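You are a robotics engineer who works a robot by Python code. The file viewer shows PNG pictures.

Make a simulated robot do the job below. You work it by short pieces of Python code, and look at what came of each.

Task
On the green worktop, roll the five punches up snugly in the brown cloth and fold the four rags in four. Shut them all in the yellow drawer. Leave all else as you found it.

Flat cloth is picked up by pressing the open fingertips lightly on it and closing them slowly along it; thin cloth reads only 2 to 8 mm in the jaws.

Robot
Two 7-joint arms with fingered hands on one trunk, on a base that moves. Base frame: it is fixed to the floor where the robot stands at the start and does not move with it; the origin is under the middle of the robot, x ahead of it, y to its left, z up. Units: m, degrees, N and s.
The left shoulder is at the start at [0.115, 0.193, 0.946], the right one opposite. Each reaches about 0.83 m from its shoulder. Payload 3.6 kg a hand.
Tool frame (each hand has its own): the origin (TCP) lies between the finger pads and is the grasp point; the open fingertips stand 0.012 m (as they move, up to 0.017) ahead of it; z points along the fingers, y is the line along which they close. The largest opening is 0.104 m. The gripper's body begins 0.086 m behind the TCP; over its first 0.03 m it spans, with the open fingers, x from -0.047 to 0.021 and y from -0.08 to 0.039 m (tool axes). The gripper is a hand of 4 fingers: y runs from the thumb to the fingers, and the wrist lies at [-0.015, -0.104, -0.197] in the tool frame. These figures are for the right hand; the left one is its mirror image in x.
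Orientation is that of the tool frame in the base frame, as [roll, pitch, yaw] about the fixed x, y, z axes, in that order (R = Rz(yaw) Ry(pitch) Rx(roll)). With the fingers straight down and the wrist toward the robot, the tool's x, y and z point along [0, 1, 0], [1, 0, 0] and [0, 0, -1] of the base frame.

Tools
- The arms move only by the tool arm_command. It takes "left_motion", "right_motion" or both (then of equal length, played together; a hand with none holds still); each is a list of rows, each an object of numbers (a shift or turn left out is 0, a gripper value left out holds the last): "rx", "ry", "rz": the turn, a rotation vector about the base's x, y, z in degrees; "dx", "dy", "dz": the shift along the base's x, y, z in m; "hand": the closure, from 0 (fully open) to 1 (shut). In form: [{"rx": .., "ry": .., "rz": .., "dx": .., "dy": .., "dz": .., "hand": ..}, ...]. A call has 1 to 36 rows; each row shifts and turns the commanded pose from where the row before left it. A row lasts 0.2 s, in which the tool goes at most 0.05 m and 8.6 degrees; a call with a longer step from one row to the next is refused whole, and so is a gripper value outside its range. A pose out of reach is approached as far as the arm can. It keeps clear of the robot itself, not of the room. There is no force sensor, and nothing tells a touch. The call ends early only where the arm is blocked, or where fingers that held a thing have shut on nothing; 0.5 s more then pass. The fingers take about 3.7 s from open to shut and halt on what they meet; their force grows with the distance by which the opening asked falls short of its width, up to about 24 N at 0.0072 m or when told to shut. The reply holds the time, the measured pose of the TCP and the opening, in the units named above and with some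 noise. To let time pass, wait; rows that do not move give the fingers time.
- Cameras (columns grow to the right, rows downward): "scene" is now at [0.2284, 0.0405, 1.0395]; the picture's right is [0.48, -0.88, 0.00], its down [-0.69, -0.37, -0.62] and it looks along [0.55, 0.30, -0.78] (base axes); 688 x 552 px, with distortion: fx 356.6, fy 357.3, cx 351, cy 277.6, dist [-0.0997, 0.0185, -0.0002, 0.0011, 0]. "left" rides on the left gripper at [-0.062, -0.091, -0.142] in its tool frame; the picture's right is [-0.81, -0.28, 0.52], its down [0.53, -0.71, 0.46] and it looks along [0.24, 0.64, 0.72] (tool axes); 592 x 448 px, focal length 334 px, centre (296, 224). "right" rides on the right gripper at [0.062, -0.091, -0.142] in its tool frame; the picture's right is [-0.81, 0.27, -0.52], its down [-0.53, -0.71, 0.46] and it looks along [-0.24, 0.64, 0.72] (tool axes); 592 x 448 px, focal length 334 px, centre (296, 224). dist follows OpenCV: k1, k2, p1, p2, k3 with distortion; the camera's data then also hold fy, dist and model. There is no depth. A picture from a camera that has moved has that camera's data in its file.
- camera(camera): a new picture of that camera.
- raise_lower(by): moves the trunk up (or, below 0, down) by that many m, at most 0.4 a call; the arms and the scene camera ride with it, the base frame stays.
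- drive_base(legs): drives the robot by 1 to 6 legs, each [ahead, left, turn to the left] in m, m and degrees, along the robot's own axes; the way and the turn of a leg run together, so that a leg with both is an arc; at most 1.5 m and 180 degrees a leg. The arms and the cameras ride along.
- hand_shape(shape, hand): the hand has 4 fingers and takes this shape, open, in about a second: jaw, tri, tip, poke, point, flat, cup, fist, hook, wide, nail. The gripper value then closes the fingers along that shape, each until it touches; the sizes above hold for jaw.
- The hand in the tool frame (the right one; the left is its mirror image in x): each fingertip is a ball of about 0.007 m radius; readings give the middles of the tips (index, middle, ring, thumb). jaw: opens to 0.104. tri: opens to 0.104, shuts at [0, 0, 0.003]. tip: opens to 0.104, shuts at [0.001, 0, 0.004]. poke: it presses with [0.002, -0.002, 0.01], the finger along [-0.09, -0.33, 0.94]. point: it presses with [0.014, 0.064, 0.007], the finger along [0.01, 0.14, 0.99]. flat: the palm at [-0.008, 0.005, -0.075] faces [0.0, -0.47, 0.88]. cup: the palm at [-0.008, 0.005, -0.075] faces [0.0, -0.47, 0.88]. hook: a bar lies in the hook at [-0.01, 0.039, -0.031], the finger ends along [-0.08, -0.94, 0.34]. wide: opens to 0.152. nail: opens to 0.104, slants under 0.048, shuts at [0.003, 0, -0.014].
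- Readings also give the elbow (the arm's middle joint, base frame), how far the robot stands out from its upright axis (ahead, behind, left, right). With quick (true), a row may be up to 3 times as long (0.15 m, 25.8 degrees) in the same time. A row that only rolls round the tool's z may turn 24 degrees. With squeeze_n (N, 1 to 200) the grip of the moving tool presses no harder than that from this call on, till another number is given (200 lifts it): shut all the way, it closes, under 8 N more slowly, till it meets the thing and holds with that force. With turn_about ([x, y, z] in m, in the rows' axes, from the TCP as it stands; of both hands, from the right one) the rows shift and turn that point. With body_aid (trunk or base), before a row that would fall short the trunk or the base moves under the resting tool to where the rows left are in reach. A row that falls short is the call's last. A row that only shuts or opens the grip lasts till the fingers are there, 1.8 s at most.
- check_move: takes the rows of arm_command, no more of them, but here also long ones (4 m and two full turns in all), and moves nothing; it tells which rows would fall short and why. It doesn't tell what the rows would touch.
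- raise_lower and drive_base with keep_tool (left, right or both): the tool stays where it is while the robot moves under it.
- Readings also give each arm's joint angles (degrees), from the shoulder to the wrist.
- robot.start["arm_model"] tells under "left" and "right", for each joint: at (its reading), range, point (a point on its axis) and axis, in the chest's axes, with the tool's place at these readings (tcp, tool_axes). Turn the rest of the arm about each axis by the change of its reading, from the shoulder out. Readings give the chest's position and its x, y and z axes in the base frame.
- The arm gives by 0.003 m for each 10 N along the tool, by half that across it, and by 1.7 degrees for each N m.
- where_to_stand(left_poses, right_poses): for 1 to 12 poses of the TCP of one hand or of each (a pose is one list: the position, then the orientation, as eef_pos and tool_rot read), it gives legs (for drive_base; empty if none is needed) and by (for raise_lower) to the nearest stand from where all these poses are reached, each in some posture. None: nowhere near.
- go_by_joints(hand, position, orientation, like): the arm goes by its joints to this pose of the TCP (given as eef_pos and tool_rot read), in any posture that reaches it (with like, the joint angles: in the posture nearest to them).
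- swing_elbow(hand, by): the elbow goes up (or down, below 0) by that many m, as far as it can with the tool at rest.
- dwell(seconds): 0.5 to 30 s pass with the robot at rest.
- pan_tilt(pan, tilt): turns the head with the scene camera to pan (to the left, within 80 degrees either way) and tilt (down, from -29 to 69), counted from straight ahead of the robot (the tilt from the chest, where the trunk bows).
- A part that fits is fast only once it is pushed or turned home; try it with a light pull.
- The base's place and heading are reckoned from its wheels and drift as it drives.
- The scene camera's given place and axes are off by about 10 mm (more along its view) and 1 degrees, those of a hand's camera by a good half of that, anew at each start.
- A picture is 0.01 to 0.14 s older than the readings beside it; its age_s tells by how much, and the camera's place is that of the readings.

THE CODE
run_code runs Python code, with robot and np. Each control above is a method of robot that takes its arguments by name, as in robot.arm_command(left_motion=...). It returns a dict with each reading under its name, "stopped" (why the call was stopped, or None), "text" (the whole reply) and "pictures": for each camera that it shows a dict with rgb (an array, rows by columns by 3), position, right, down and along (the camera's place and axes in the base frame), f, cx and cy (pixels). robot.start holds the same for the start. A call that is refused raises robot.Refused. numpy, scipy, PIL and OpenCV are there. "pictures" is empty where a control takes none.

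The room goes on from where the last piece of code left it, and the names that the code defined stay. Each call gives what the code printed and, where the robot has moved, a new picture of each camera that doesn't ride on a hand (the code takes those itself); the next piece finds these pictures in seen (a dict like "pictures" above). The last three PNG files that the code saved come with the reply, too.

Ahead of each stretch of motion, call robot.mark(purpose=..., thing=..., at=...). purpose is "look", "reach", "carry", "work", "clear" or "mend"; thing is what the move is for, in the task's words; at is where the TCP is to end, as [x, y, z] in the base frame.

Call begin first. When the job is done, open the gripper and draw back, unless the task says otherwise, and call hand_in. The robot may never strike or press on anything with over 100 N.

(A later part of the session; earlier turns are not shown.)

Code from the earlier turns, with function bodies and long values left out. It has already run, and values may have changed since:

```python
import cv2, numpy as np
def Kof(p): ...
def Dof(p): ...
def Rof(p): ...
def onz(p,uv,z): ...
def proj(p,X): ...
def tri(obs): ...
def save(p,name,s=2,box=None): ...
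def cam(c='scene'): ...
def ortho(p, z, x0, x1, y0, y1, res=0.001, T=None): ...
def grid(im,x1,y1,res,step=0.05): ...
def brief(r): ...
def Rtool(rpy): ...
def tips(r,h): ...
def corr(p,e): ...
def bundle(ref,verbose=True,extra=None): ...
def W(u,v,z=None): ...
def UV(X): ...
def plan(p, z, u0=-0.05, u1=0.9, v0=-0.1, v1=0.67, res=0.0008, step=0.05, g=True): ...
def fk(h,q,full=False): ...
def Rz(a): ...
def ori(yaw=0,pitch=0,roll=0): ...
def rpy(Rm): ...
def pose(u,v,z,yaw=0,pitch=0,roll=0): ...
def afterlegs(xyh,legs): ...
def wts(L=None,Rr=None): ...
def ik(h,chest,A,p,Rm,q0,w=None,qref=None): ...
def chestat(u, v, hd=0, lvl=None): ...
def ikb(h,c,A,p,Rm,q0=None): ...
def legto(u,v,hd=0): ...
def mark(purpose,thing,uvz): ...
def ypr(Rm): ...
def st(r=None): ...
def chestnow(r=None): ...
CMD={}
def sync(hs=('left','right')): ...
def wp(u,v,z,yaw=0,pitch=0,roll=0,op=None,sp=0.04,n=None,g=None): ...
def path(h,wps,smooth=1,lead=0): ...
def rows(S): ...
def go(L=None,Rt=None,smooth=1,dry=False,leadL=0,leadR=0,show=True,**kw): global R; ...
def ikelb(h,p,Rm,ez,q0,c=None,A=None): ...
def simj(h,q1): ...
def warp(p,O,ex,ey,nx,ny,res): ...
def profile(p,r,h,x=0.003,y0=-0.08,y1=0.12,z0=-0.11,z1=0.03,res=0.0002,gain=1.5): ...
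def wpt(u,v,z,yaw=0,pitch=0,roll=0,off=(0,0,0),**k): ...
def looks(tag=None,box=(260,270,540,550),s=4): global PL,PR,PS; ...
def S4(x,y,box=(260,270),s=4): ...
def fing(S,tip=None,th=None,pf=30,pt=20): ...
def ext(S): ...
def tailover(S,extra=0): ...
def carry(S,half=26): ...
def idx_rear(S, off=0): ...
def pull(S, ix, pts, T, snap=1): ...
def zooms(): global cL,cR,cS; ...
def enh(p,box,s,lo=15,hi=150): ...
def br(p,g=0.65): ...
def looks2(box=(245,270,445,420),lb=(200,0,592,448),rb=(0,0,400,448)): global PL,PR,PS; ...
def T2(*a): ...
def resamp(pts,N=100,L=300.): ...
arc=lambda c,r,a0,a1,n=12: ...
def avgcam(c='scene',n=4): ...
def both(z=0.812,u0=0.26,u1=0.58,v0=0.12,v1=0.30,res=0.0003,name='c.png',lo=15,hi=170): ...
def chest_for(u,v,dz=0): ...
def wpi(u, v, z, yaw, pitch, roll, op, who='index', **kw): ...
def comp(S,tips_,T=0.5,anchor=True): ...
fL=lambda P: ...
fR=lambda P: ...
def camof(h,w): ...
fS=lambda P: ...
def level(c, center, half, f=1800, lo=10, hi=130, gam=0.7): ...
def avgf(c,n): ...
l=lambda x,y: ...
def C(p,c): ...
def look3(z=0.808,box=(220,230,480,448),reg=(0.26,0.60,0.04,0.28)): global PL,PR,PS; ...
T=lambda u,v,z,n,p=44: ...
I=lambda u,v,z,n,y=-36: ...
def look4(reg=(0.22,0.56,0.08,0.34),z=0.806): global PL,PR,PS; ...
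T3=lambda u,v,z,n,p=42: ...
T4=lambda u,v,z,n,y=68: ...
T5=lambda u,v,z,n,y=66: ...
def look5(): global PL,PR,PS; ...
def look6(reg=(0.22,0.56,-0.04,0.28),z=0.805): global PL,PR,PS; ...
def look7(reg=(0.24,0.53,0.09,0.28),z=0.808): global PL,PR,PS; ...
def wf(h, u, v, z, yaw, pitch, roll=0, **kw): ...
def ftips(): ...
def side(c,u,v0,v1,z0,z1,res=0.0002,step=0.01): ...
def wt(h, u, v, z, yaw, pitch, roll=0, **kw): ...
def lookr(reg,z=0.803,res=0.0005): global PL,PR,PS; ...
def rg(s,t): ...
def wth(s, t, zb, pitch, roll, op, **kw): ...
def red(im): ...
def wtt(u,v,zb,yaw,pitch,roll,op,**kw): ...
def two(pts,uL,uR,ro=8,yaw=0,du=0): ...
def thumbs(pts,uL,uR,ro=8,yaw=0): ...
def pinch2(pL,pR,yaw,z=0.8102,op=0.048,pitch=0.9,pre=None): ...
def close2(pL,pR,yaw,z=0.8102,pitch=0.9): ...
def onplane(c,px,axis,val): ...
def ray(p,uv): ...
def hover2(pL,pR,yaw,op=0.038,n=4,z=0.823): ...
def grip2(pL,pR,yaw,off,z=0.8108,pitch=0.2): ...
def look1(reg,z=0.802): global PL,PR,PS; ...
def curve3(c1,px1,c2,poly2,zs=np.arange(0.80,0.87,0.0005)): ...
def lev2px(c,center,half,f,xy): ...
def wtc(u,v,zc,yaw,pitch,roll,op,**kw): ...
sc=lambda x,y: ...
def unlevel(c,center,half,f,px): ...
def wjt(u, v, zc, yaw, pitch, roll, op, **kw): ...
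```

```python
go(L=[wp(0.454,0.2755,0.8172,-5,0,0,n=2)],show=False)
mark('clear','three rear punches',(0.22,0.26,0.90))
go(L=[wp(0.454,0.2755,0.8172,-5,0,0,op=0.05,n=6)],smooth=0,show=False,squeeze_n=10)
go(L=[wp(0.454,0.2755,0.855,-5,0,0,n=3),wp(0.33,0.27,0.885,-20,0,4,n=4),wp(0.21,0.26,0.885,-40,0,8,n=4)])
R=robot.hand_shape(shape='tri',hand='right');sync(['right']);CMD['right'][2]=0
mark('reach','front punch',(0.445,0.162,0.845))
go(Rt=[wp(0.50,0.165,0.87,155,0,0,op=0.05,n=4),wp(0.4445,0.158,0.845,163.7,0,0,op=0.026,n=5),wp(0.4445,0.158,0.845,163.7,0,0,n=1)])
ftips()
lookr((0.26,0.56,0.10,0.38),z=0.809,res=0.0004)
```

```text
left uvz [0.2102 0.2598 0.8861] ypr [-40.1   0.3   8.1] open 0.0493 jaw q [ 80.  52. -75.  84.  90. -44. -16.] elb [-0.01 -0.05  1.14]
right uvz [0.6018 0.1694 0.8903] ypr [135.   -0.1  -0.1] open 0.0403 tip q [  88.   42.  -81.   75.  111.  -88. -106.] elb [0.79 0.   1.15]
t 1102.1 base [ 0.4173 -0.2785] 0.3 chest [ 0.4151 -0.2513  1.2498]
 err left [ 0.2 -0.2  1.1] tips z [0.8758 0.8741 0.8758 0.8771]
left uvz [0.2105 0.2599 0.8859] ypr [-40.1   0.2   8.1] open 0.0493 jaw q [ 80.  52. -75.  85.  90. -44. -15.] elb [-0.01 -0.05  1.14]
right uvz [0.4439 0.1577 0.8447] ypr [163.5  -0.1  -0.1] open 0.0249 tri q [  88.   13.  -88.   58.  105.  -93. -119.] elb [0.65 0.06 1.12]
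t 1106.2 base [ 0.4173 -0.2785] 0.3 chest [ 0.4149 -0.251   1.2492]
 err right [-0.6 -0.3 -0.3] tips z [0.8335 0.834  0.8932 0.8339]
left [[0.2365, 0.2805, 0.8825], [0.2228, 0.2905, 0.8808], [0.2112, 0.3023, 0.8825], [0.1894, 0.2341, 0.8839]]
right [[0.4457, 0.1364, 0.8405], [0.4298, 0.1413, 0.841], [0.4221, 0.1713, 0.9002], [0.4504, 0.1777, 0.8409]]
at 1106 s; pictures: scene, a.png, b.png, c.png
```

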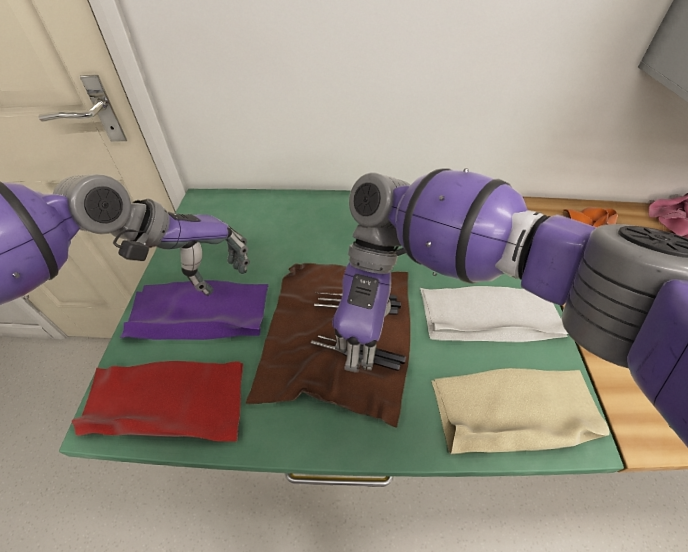

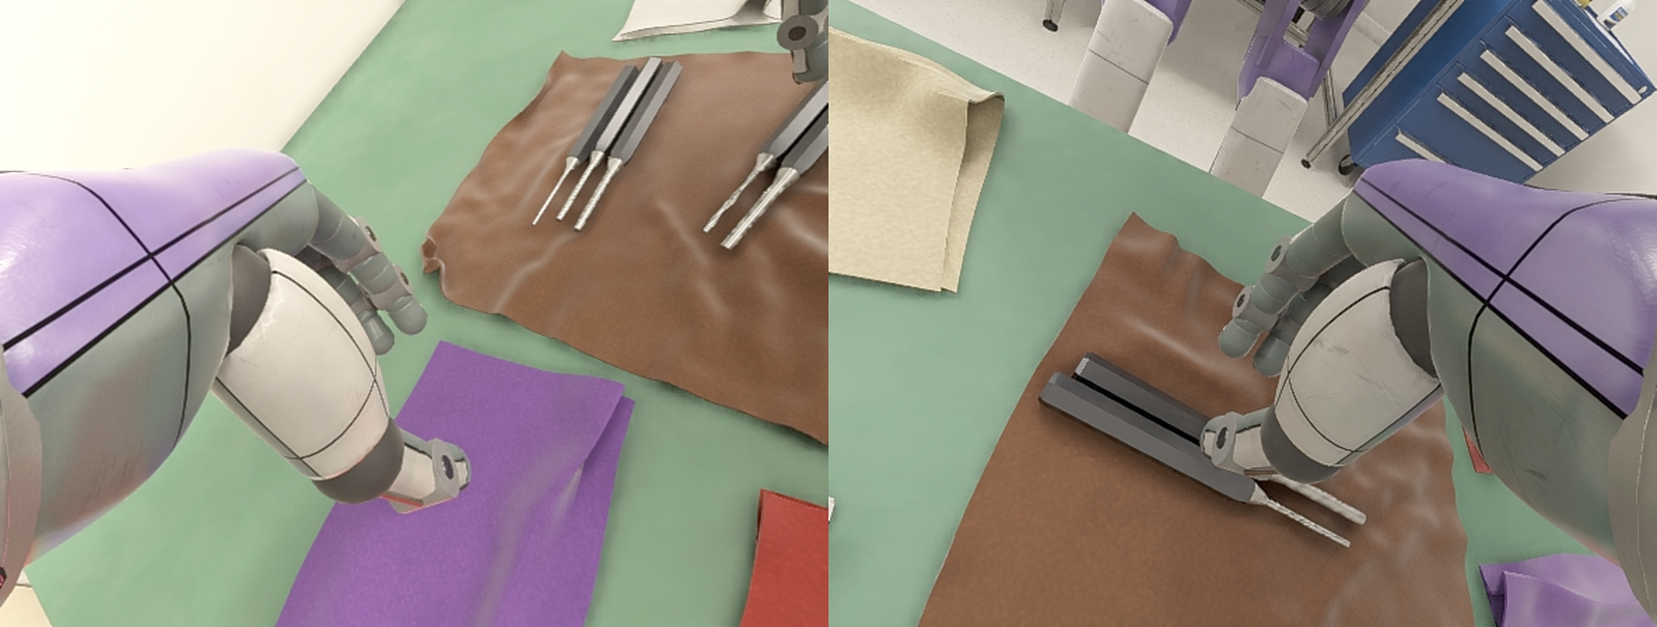

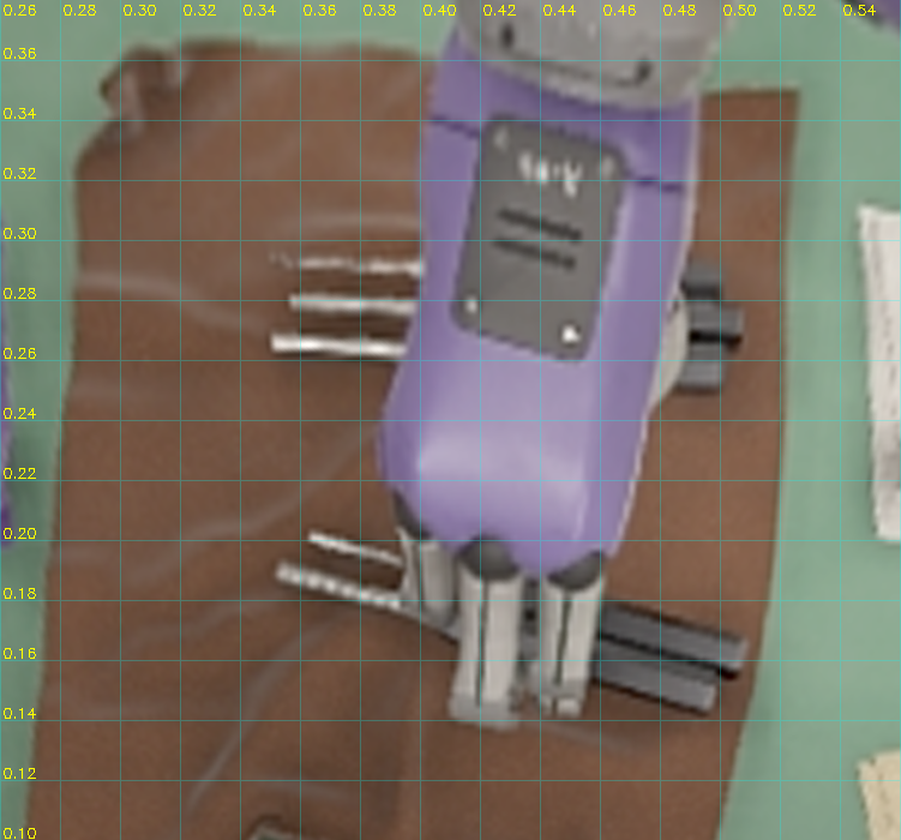

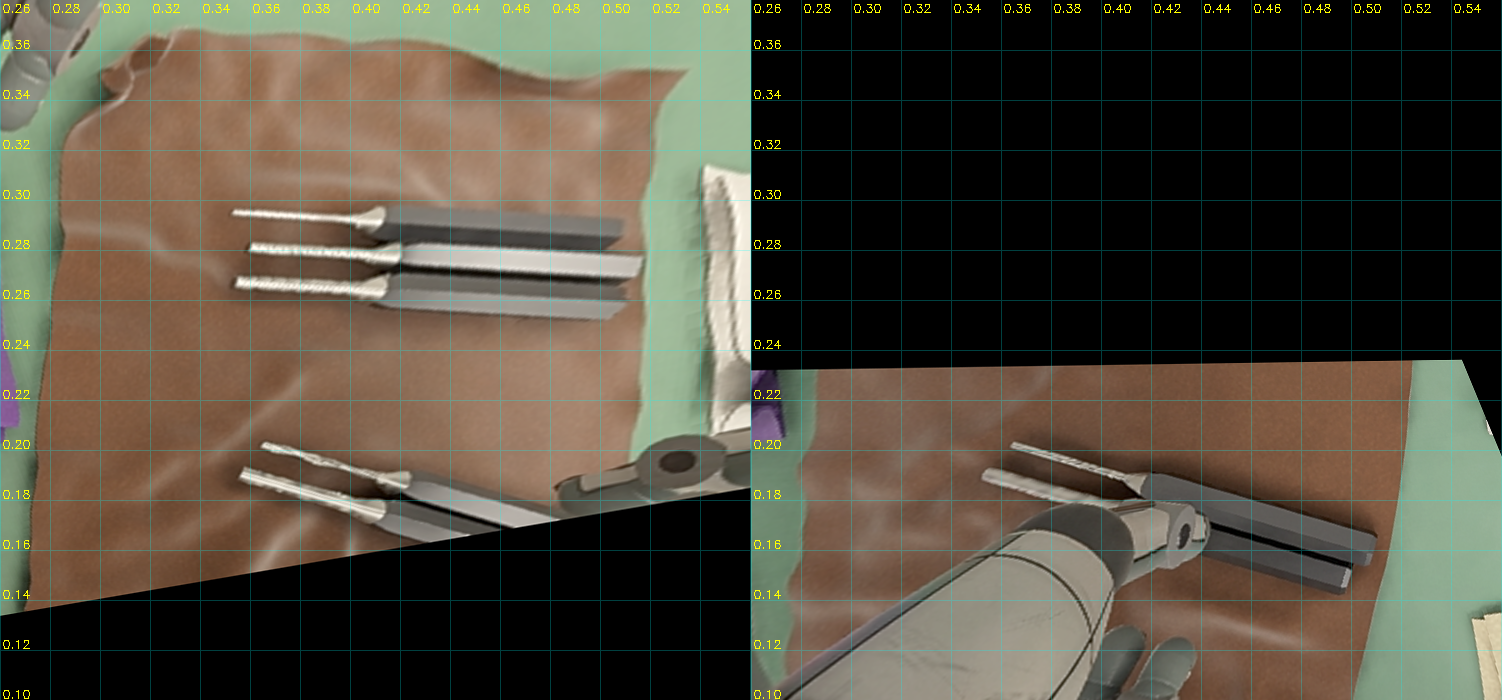

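```python
go(Rt=[wjt(0.447,0.1708,0.8238,163.7,0,0,0.026,n=3),wjt(0.4468,0.170,0.8208,163.7,0,0,0.026,n=1),wjt(0.444,0.1605,0.8122,163.7,0,0,0.026,n=4)],smooth=0,squeeze_n=10)
ftips()
p=UV(CMD['right'][0])
try: go(Rt=[wp(p[0]+0.0008,p[1]+0.003,p[2],163.7,0,0,g=1,n=2)],smooth=0,squeeze_n=10)
except RuntimeError as e: print(e)
ftips()
PR=avgcam('right',2);save(br(PR),'a.png',1.6)
```

```text
left uvz [0.2105 0.2593 0.8857] ypr [-40.1   0.2   8.1] open 0.0493 jaw q [ 80.  52. -75.  84.  90. -44. -15.] elb [-0.01 -0.05  1.14]
right uvz [0.4371 0.141  0.8208] ypr [163.5  -0.6  -0. ] open 0.0258 tri q [  85.   13.  -88.   61.  103.  -90. -117.] elb [0.65 0.05 1.11]
t 1108.2 base [ 0.4173 -0.2784] 0.3 chest [ 0.4149 -0.2516  1.2494]
 err right [-0.8  1.7  6. ] tips z [0.8094 0.8099 0.8694 0.8102]
left [[0.2365, 0.2799, 0.8823], [0.2228, 0.2899, 0.8806], [0.2112, 0.3018, 0.8823], [0.1894, 0.2336, 0.8837]]
right [[0.4388, 0.1198, 0.8164], [0.423, 0.1247, 0.8169], [0.4152, 0.1542, 0.8764], [0.4435, 0.1611, 0.8172]]
left uvz [0.2104 0.2598 0.8861] ypr [-40.1   0.2   8.1] open 0.0493 jaw q [ 80.  52. -75.  85.  90. -44. -15.] elb [-0.01 -0.05  1.14]
right uvz [0.4386 0.1417 0.8156] ypr [163.5  -0.1  -0.1] open 0.0096 tri q [  84.   12.  -88.   59.  103.  -90. -119.] elb [0.64 0.05 1.1 ]
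t 1110.0 base [ 0.4173 -0.2785] 0.3 chest [ 0.4148 -0.2511  1.2492]
 err right [ 0.  -0.7  0.8] tips z [0.8049 0.8039 0.8641 0.8051]
left [[0.2365, 0.2804, 0.8827], [0.2227, 0.2904, 0.881], [0.2111, 0.3022, 0.8827], [0.1894, 0.234, 0.8841]]
right [[0.4456, 0.1324, 0.8119], [0.427, 0.1362, 0.8109], [0.4168, 0.1554, 0.8711], [0.4443, 0.1598, 0.8121]]
at 1110 s; pictures: scene, a.png
```

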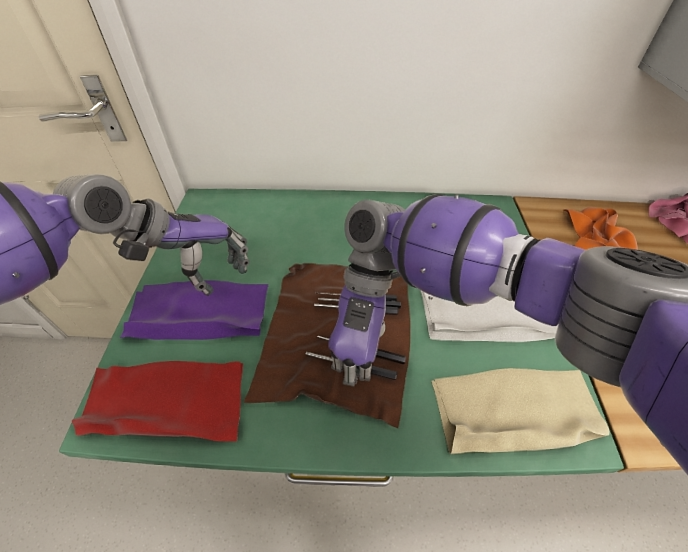

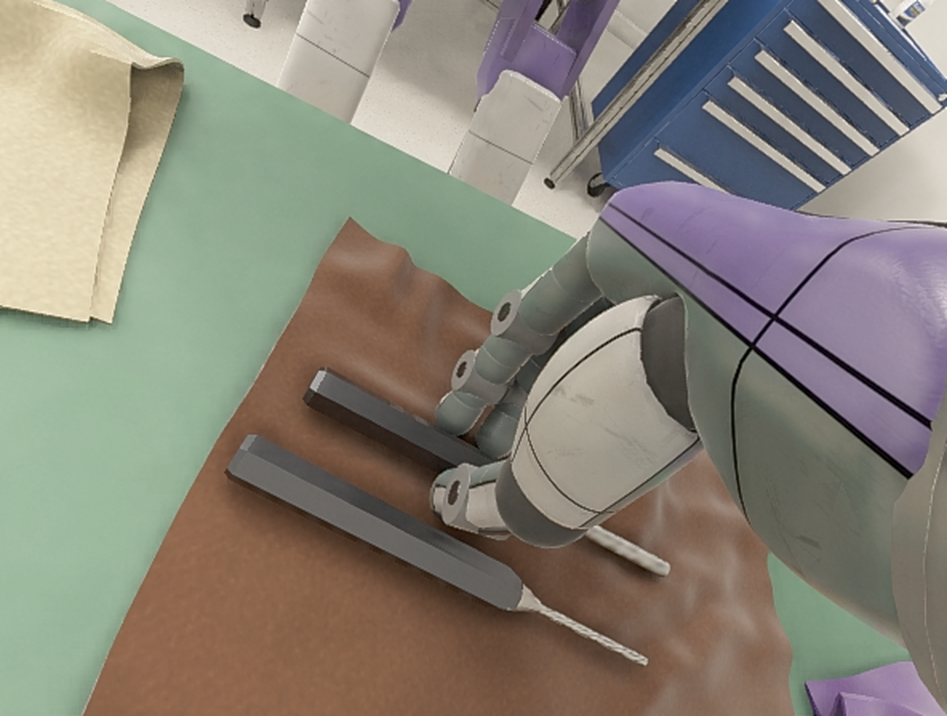

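```python
print(UV(onz(C(PR,'r'),(316/1.6,388/1.6),0.809)[0]),UV(onz(C(PR,'r'),(665/1.6,570/1.6),0.809)[0]))
mark('carry','front punch, reversed',(0.36,0.288,0.825))
go(Rt=[wp(0.4386,0.143,0.846,163.7,0,0,n=3),wp(0.42,0.20,0.852,80,0,0,n=11),wp(0.362,0.283,0.845,-3,0,0,n=11),wp(0.362,0.283,0.845,-3,0,0,n=1)],squeeze_n=12)
ftips()
lookr((0.26,0.56,0.20,0.38),z=0.839,res=0.0004)
```

```text
[0.4918 0.1347 0.809 ] [0.3475 0.1697 0.809 ]
left uvz [0.2104 0.2598 0.8857] ypr [-40.1   0.2   8.1] open 0.0493 jaw q [ 80.  53. -75.  85.  90. -44. -15.] elb [-0.01 -0.05  1.14]
right uvz [0.3614 0.2828 0.8447] ypr [-3.  -0.2 -0.3] open 0.0 tri q [ 76.   8. -77.  75.  20. -74.  73.] elb [0.62 0.03 1.07]
t 1115.5 base [ 0.4173 -0.2785] 0.3 chest [ 0.4147 -0.2509  1.2489]
 err right [-0.6 -0.2 -0.3] tips z [0.8332 0.8349 0.8984 0.8361]
left [[0.2365, 0.2804, 0.8823], [0.2227, 0.2904, 0.8806], [0.2111, 0.3022, 0.8823], [0.1894, 0.234, 0.8837]]
right [[0.3541, 0.2859, 0.8402], [0.3709, 0.2848, 0.8419], [0.3864, 0.2754, 0.9054], [0.3606, 0.2765, 0.8431]]
at 1116 s; pictures: scene, a.png, b.png, c.png
```

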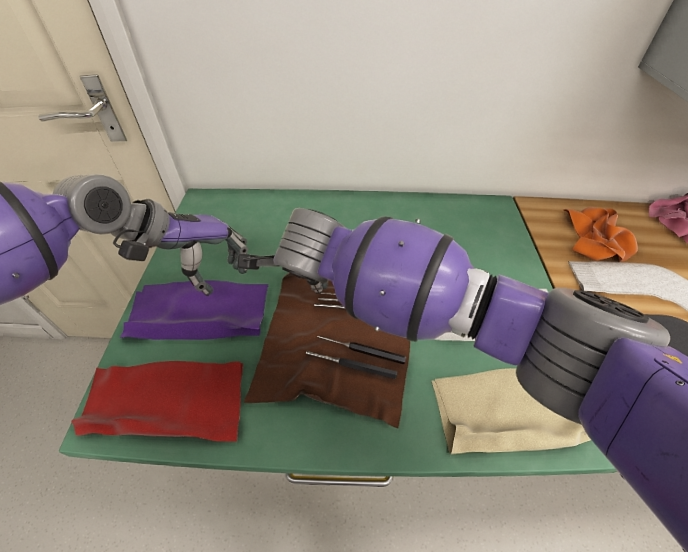

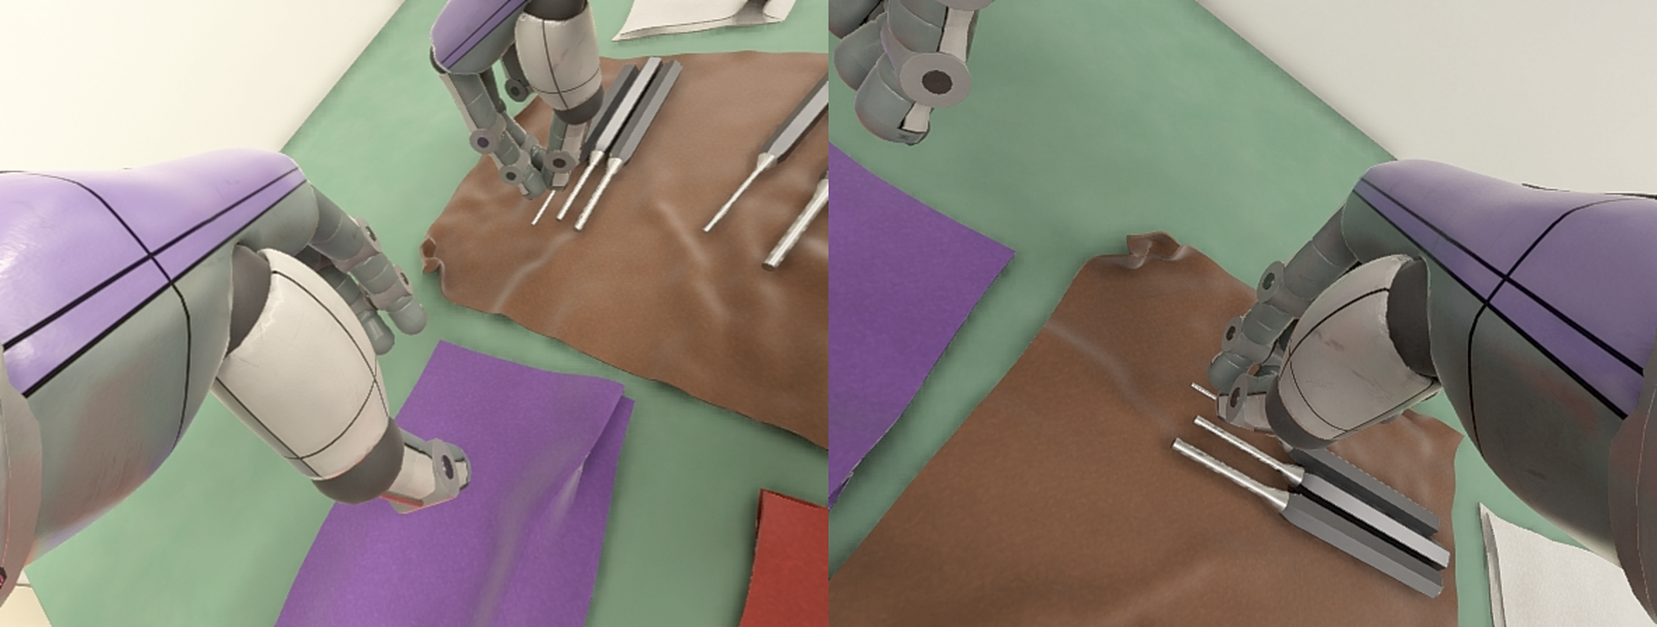

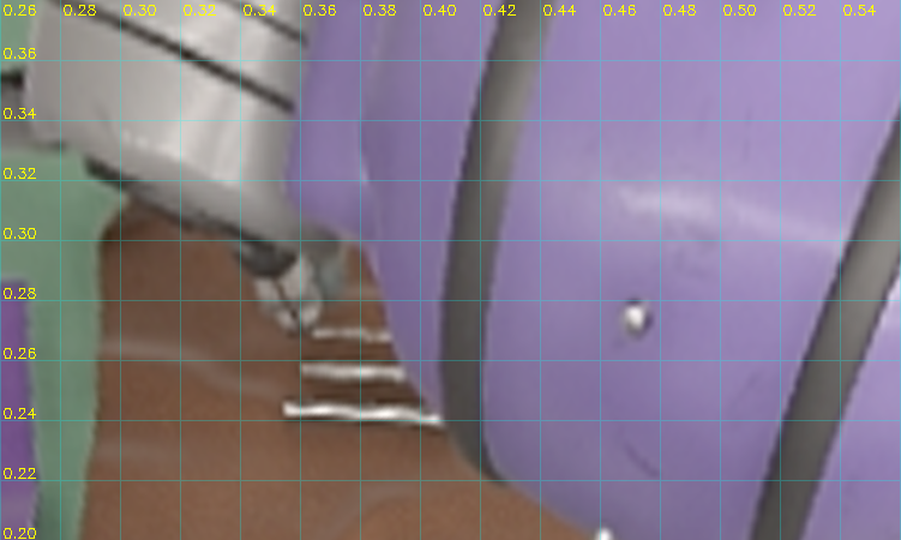

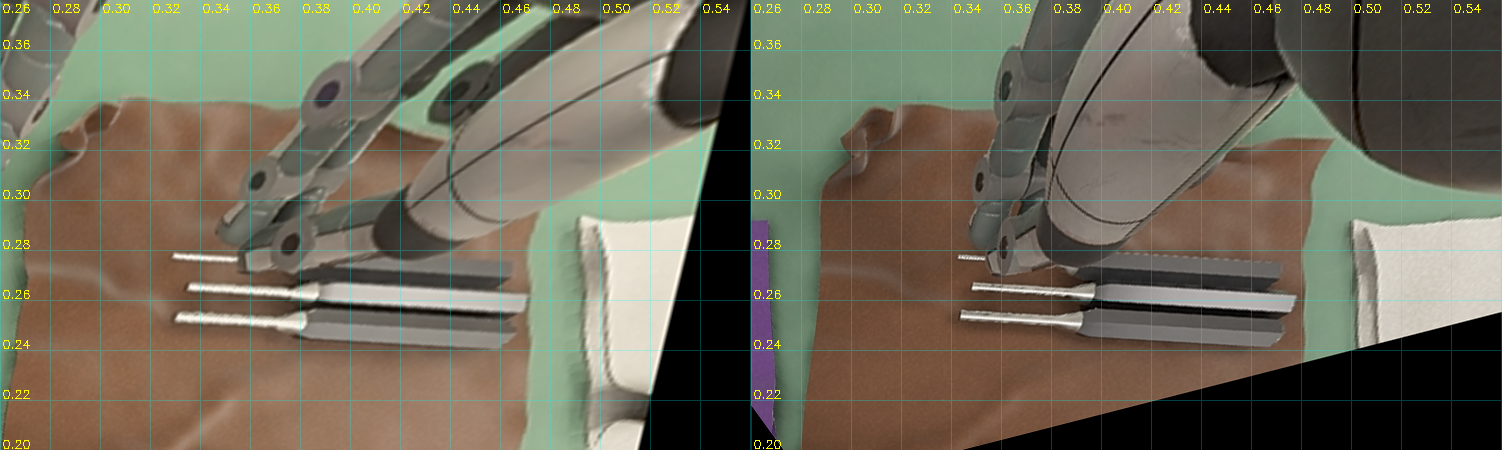

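```python
mark('mend','front punch: grip anew with the nails',(0.4385,0.144,0.795))
R=robot.hand_shape(shape='nail',hand='right');sync(['right']);CMD['right'][2]=0
go(Rt=[wp(0.42,0.20,0.848,82,0,0,op=0.04,n=11),wp(0.4375,0.142,0.832,166,0,0,op=0.026,n=11),wp(0.4375,0.142,0.826,166,0,0,n=2)])
ftips()
lookr((0.32,0.54,0.10,0.24),z=0.809,res=0.00027)
```

```text
left uvz [0.2107 0.2597 0.8857] ypr [-40.1   0.2   8.1] open 0.0493 jaw q [ 80.  52. -75.  84.  90. -44. -15.] elb [-0.01 -0.05  1.14]
right uvz [0.4377 0.1428 0.8263] ypr [166.   -0.1   0.3] open 0.0252 nail q [  87.   12.  -91.   60.  106.  -90. -120.] elb [0.64 0.05 1.12]
t 1121.6 base [ 0.4173 -0.2785] 0.3 chest [ 0.4149 -0.2512  1.2498]
 err right [0.2 0.8 0.3] tips z [0.832  0.8673 0.8743 0.8344]
left [[0.2367, 0.2803, 0.8823], [0.223, 0.2903, 0.8806], [0.2114, 0.3021, 0.8823], [0.1896, 0.2339, 0.8837]]
right [[0.4348, 0.1225, 0.839], [0.4305, 0.148, 0.8743], [0.4157, 0.1553, 0.8813], [0.4441, 0.1627, 0.8414]]
at 1122 s; pictures: scene, a.png, b.png, c.png
```

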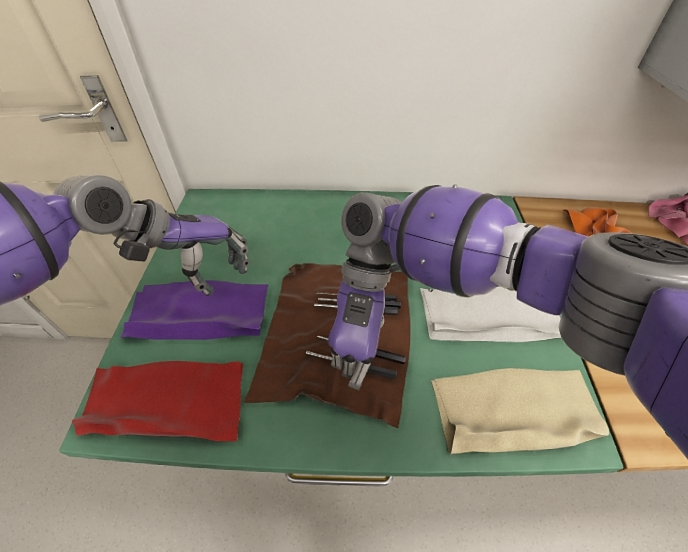

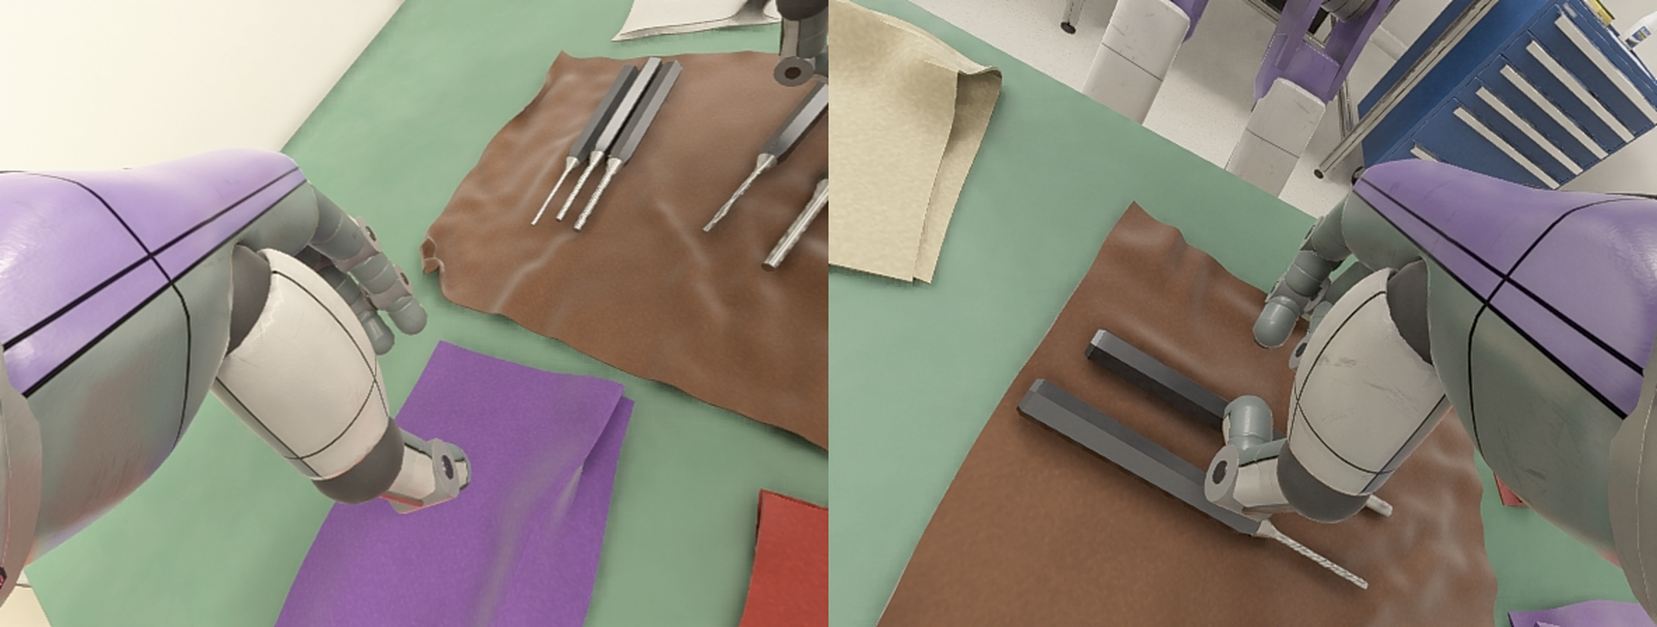

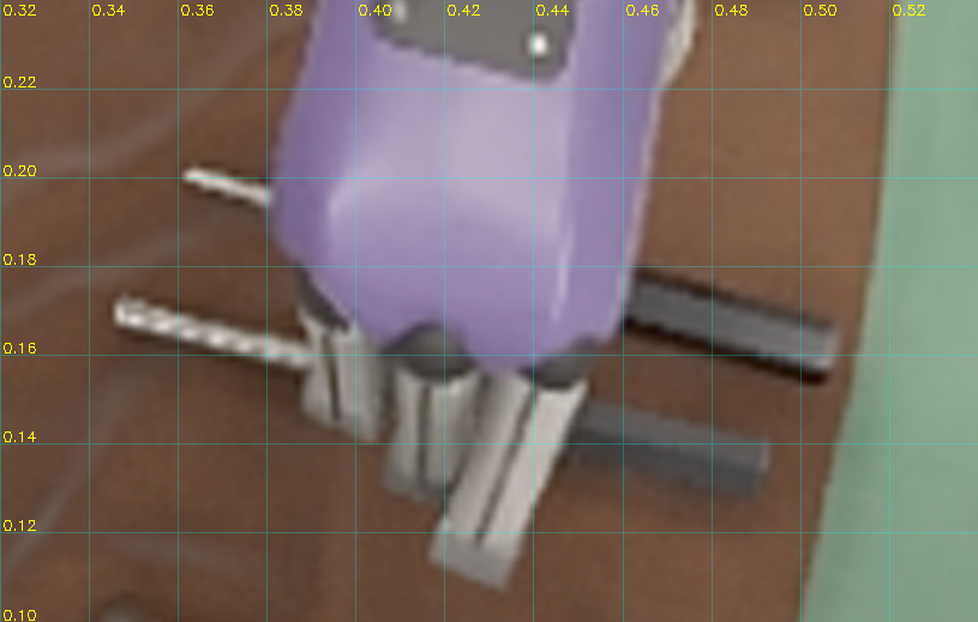

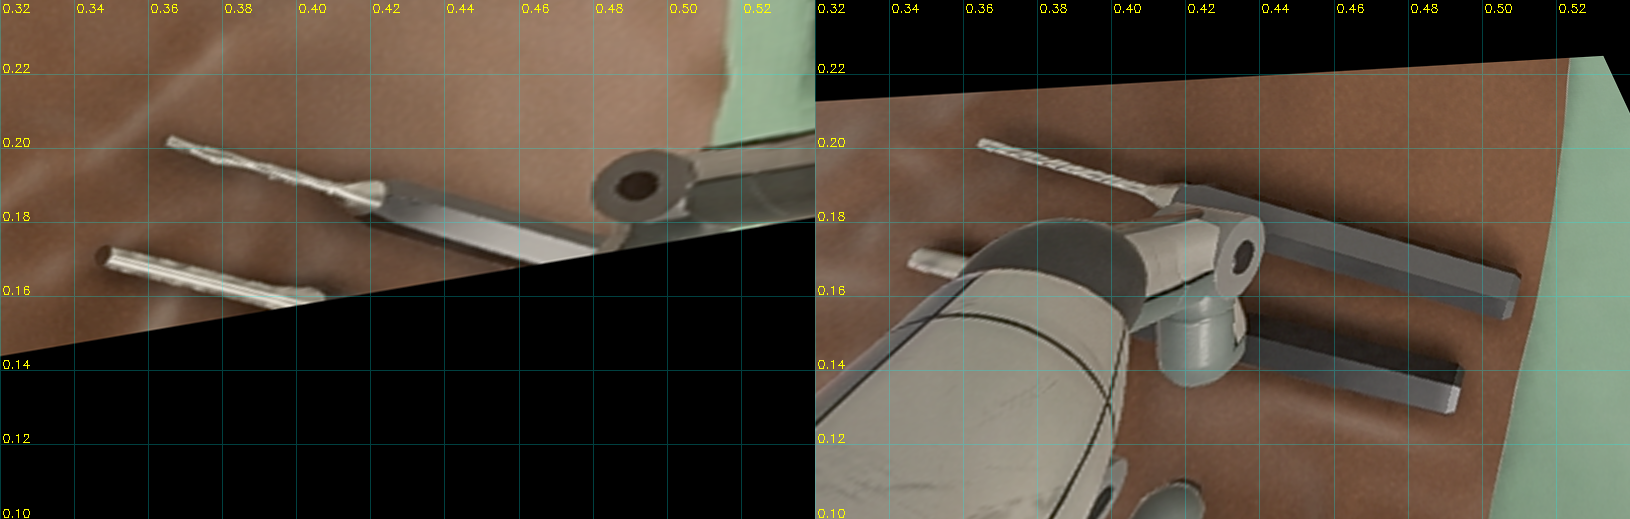

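```python
go(Rt=[wp(0.4378,0.1418,0.7992,166.5,0,0,n=4),wp(0.4345,0.128,0.7975,166.5,0,0,n=3),wp(0.4345,0.128,0.7947,166.5,0,0,n=2)],smooth=0,squeeze_n=8)
ftips()
try: go(Rt=[wp(0.4352,0.131,0.7947,166.5,0,0,g=1,n=1)],smooth=0,squeeze_n=8,show=False)
except RuntimeError as e: print(e)
ftips()
go(Rt=[wp(0.4352,0.131,0.811,166.5,0,0,n=3)],smooth=0)
ftips()
PR=avgcam('right',2);save(br(PR),'a.png',1.6)
```

```text
left uvz [0.2105 0.2597 0.886 ] ypr [-40.1   0.3   8.1] open 0.0493 jaw q [ 80.  52. -75.  84.  90. -44. -15.] elb [-0.01 -0.05  1.14]
right uvz [0.4349 0.1282 0.7947] ypr [166.5  -0.1   0.4] open 0.0258 nail q [  83.   12.  -92.   59.  103.  -88. -121.] elb [0.64 0.05 1.1 ]
t 1124.0 base [ 0.4173 -0.2784] 0.3 chest [ 0.4148 -0.2514  1.2497]
 err right [0.4 0.2 0. ] tips z [0.8004 0.8358 0.8428 0.8038]
left [[0.2365, 0.2803, 0.8827], [0.2228, 0.2902, 0.881], [0.2112, 0.3021, 0.8827], [0.1894, 0.2339, 0.884]]
right [[0.4322, 0.1079, 0.8074], [0.4277, 0.1334, 0.8428], [0.4128, 0.1405, 0.8498], [0.4433, 0.1489, 0.8108]]
left [[0.2366, 0.2803, 0.8824], [0.2228, 0.2903, 0.8807], [0.2112, 0.3022, 0.8824], [0.1895, 0.234, 0.8838]]
right [[0.4348, 0.1177, 0.8078], [0.4278, 0.1368, 0.8429], [0.4129, 0.144, 0.8499], [0.4423, 0.1462, 0.8107]]
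left uvz [0.2106 0.2595 0.8852] ypr [-40.1   0.2   8.1] open 0.0493 jaw q [ 80.  53. -75.  85.  90. -44. -15.] elb [-0.01 -0.05  1.14]
right uvz [0.4354 0.1316 0.811 ] ypr [166.5  -0.1   0.3] open 0.007 nail q [  85.   13.  -92.   61.  105.  -88. -120.] elb [0.64 0.05 1.11]
t 1126.6 base [ 0.4173 -0.2785] 0.3 chest [ 0.4148 -0.2508  1.2488]
 err right [0.2 0.6 0. ] tips z [0.8169 0.8606 0.867  0.8193]
left [[0.2366, 0.2801, 0.8818], [0.2229, 0.2901, 0.8801], [0.2113, 0.302, 0.8818], [0.1895, 0.2338, 0.8832]]
right [[0.4362, 0.1214, 0.8239], [0.4276, 0.1365, 0.8676], [0.4128, 0.1433, 0.874], [0.4417, 0.1443, 0.8263]]
at 1127 s; pictures: scene, a.png
```

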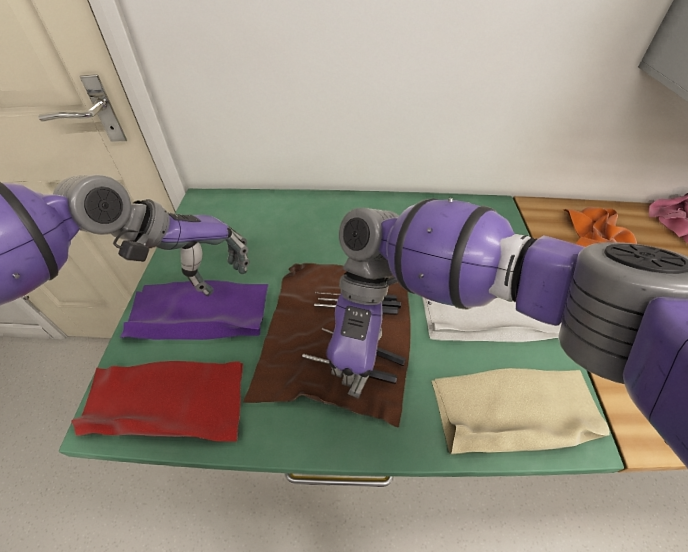

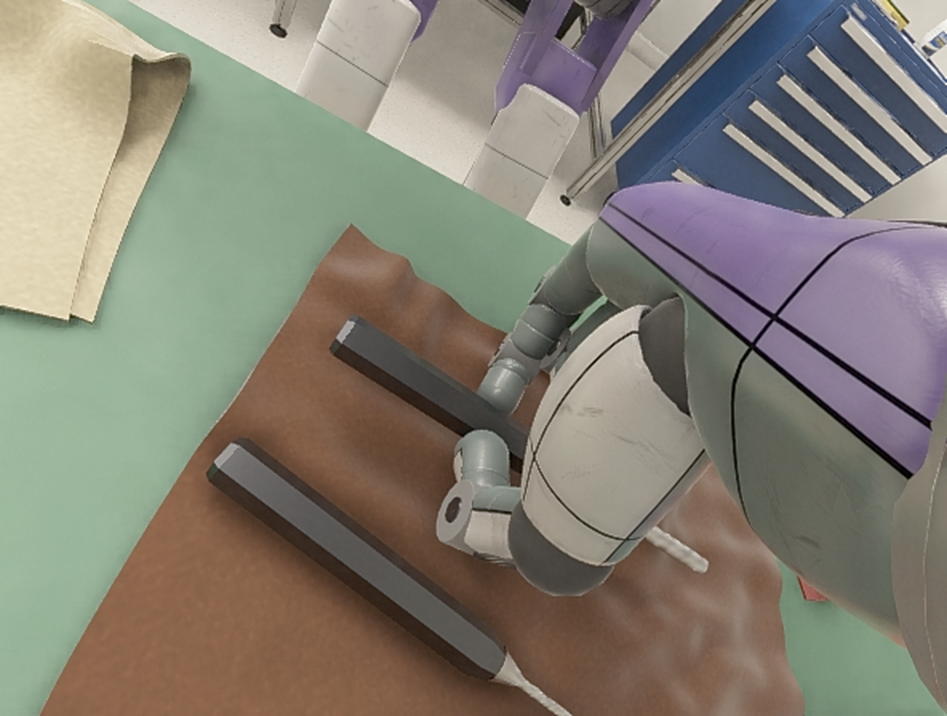

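```python
cR=C(PR,'r');cS=C(avgcam('scene',3),'s')
for z in (0.809,0.824):
    print(z,UV(onz(cR,(345/1.6,338/1.6),z)[0]),UV(onz(cR,(705/1.6,567/1.6),z)[0]))
save(plan(br(cS),0.824,0.32,0.54,0.10,0.24,res=0.00027,step=0.02),'d.png',1)
assert R['right_opening']>0.005
mark('carry','front punch, reversed',(0.36,0.288,0.805))
go(Rt=[wp(0.434,0.138,0.828,160,0,0,n=2),wp(0.42,0.20,0.832,80,0,0,n=11),wp(0.362,0.283,0.826,-3,0,0,n=11),wp(0.362,0.283,0.826,-3,0,0,n=1)])
ftips()
lookr((0.26,0.56,0.20,0.38),z=0.839,res=0.0004)
```

```text
0.809 [0.4851 0.1093 0.809 ] [0.3236 0.1509 0.809 ]
0.824 [0.4883 0.1197 0.824 ] [0.3437 0.1569 0.824 ]
left uvz [0.2108 0.2598 0.8858] ypr [-40.1   0.2   8.1] open 0.0493 jaw q [ 80.  52. -75.  85.  90. -44. -15.] elb [-0.01 -0.05  1.14]
right uvz [0.3629 0.2828 0.8262] ypr [-3.2  0.2  0.2] open 0.0072 nail q [ 75.   7. -79.  72.  19. -72.  74.] elb [0.62 0.03 1.07]
t 1132.1 base [ 0.4173 -0.2785] 0.3 chest [ 0.4149 -0.2511  1.2495]
 err right [ 0.9 -0.2  0.2] tips z [0.8321 0.8775 0.8838 0.8344]
left [[0.2368, 0.2804, 0.8824], [0.2231, 0.2904, 0.8807], [0.2115, 0.3022, 0.8824], [0.1897, 0.234, 0.8838]]
right [[0.3603, 0.2927, 0.8391], [0.3724, 0.2803, 0.8845], [0.3879, 0.2769, 0.8908], [0.359, 0.2692, 0.8414]]
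at 1132 s; pictures: scene, a.png, b.png, c.png
```

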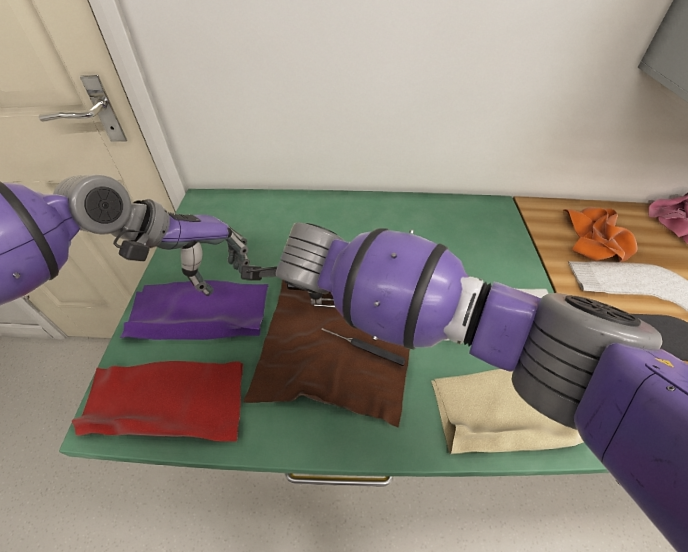

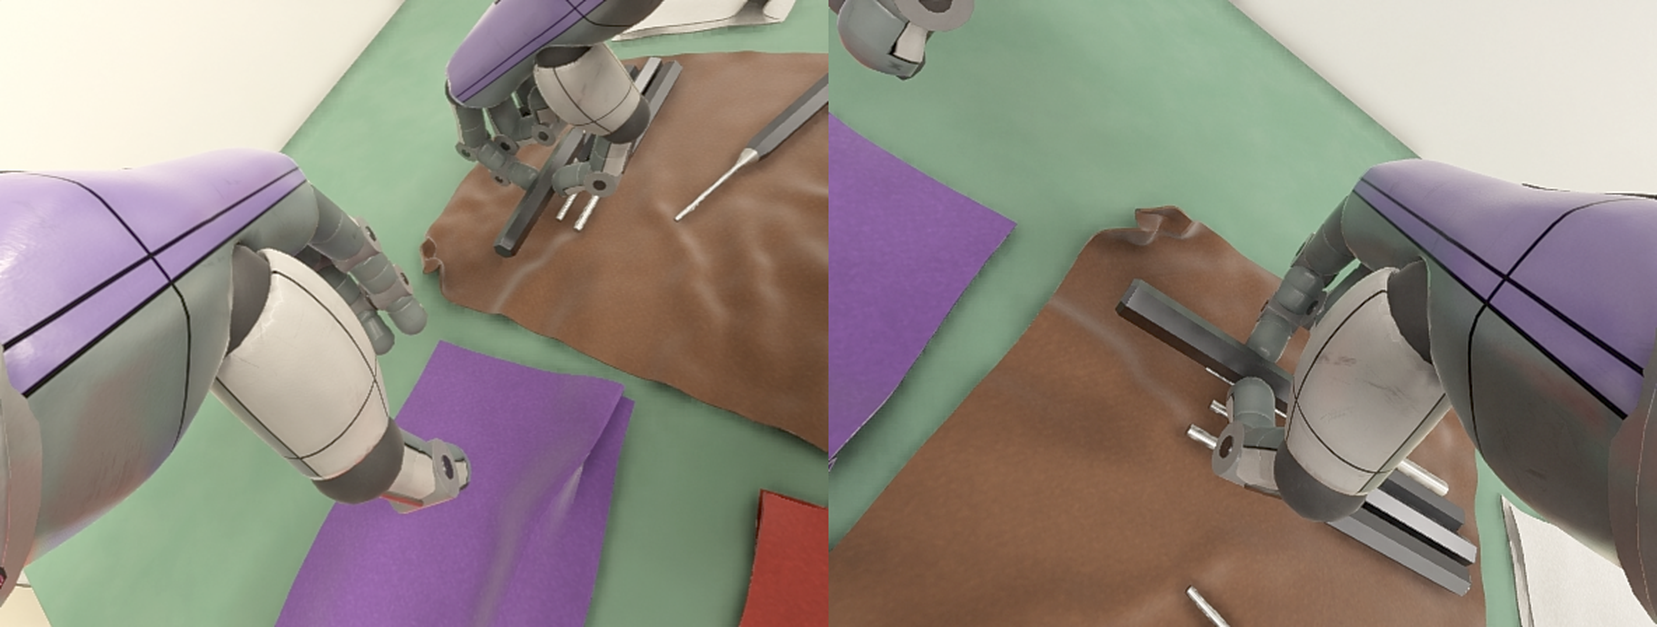

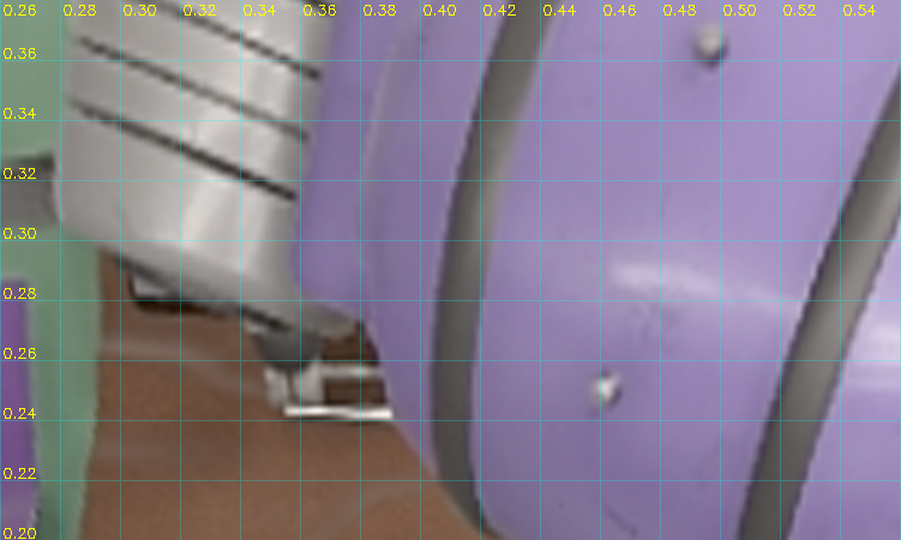

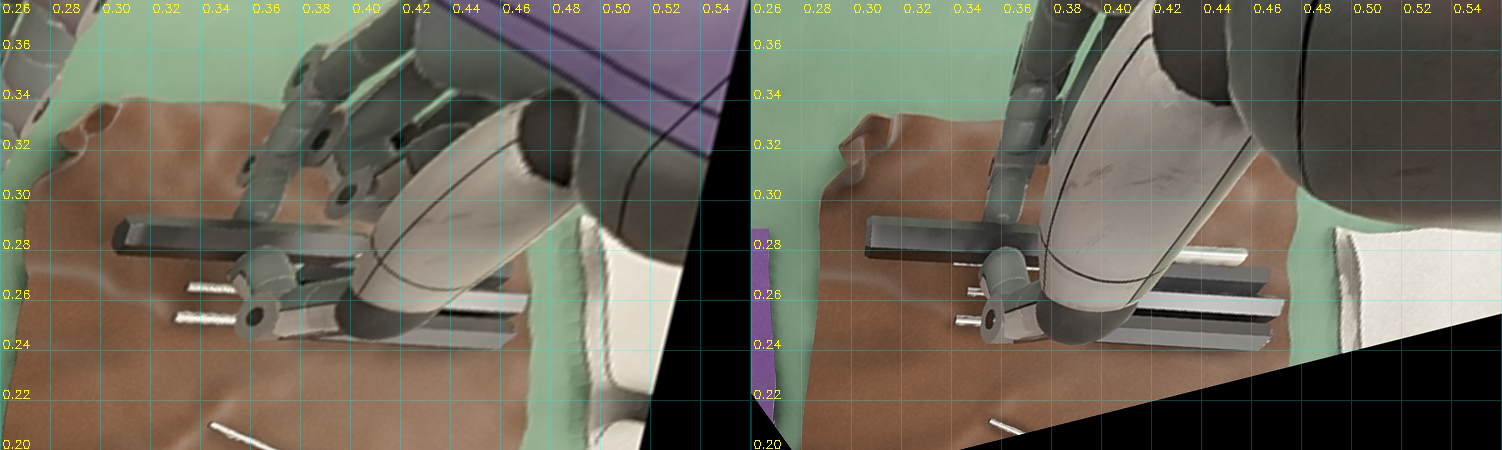

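```python
save(plan(br(cR),0.809,0.28,0.54,0.22,0.33,res=0.00025,step=0.01),'d.png',1)
for px in [(1190,430),(1212,405),(1208,370),(1465,590),(1472,553),(1460,518)]: print(UV(onz(cR,((px[0]-829)/1.4,px[1]/1.4),0.809)[0]))
go(Rt=[wp(0.3615,0.2875,0.816,-3,0,0,n=2),wp(0.3615,0.2875,0.8058,-3,0,0,n=4)])
ftips()
go(Rt=[wp(0.3615,0.2875,0.8062,-3,0,0,op=0.022,n=3),wp(0.3615,0.2875,0.83,-3,0,0,op=0.026,n=3)],smooth=0)
lookr((0.26,0.56,0.14,0.38),z=0.81,res=0.0004)
```

```text
[0.3528 0.266  0.809 ]
[0.3584 0.2797 0.809 ]
[0.3522 0.2934 0.809 ]
[0.5035 0.2541 0.809 ]
[0.5104 0.2722 0.809 ]
[0.5034 0.2864 0.809 ]
left uvz [0.2105 0.2598 0.8857] ypr [-40.1   0.2   8.1] open 0.0493 jaw q [ 80.  52. -75.  85.  90. -44. -15.] elb [-0.01 -0.05  1.14]
right uvz [0.3619 0.2867 0.8072] ypr [-3.1  0.3  0.2] open 0.0072 nail q [ 74.   6. -79.  68.  18. -68.  74.] elb [0.61 0.02 1.06]
t 1134.2 base [ 0.4173 -0.2785] 0.3 chest [ 0.4148 -0.2511  1.2495]
 err right [ 0.4 -0.8  1.4] tips z [0.8131 0.8585 0.8648 0.8154]
left [[0.2366, 0.2803, 0.8823], [0.2228, 0.2903, 0.8806], [0.2112, 0.3022, 0.8823], [0.1895, 0.234, 0.8837]]
right [[0.3592, 0.2965, 0.8201], [0.3713, 0.2841, 0.8655], [0.3868, 0.2807, 0.8718], [0.358, 0.273, 0.8224]]
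left uvz [0.2105 0.2598 0.8857] ypr [-40.1   0.2   8.1] open 0.0493 jaw q [ 80.  52. -75.  85.  90. -44. -15.] elb [-0.01 -0.05  1.14]
right uvz [0.3616 0.287  0.8308] ypr [-3.1  0.3  0.2] open 0.0252 nail q [ 76.   7. -79.  71.  20. -72.  74.] elb [0.61 0.03 1.07]
t 1136.4 base [ 0.4173 -0.2785] 0.3 chest [ 0.4148 -0.2512  1.2495]
 err right [ 0.1 -0.5  0.8] tips z [0.8383 0.8702 0.88   0.8385]
at 1136 s; pictures: scene, a.png, b.png, c.png
```

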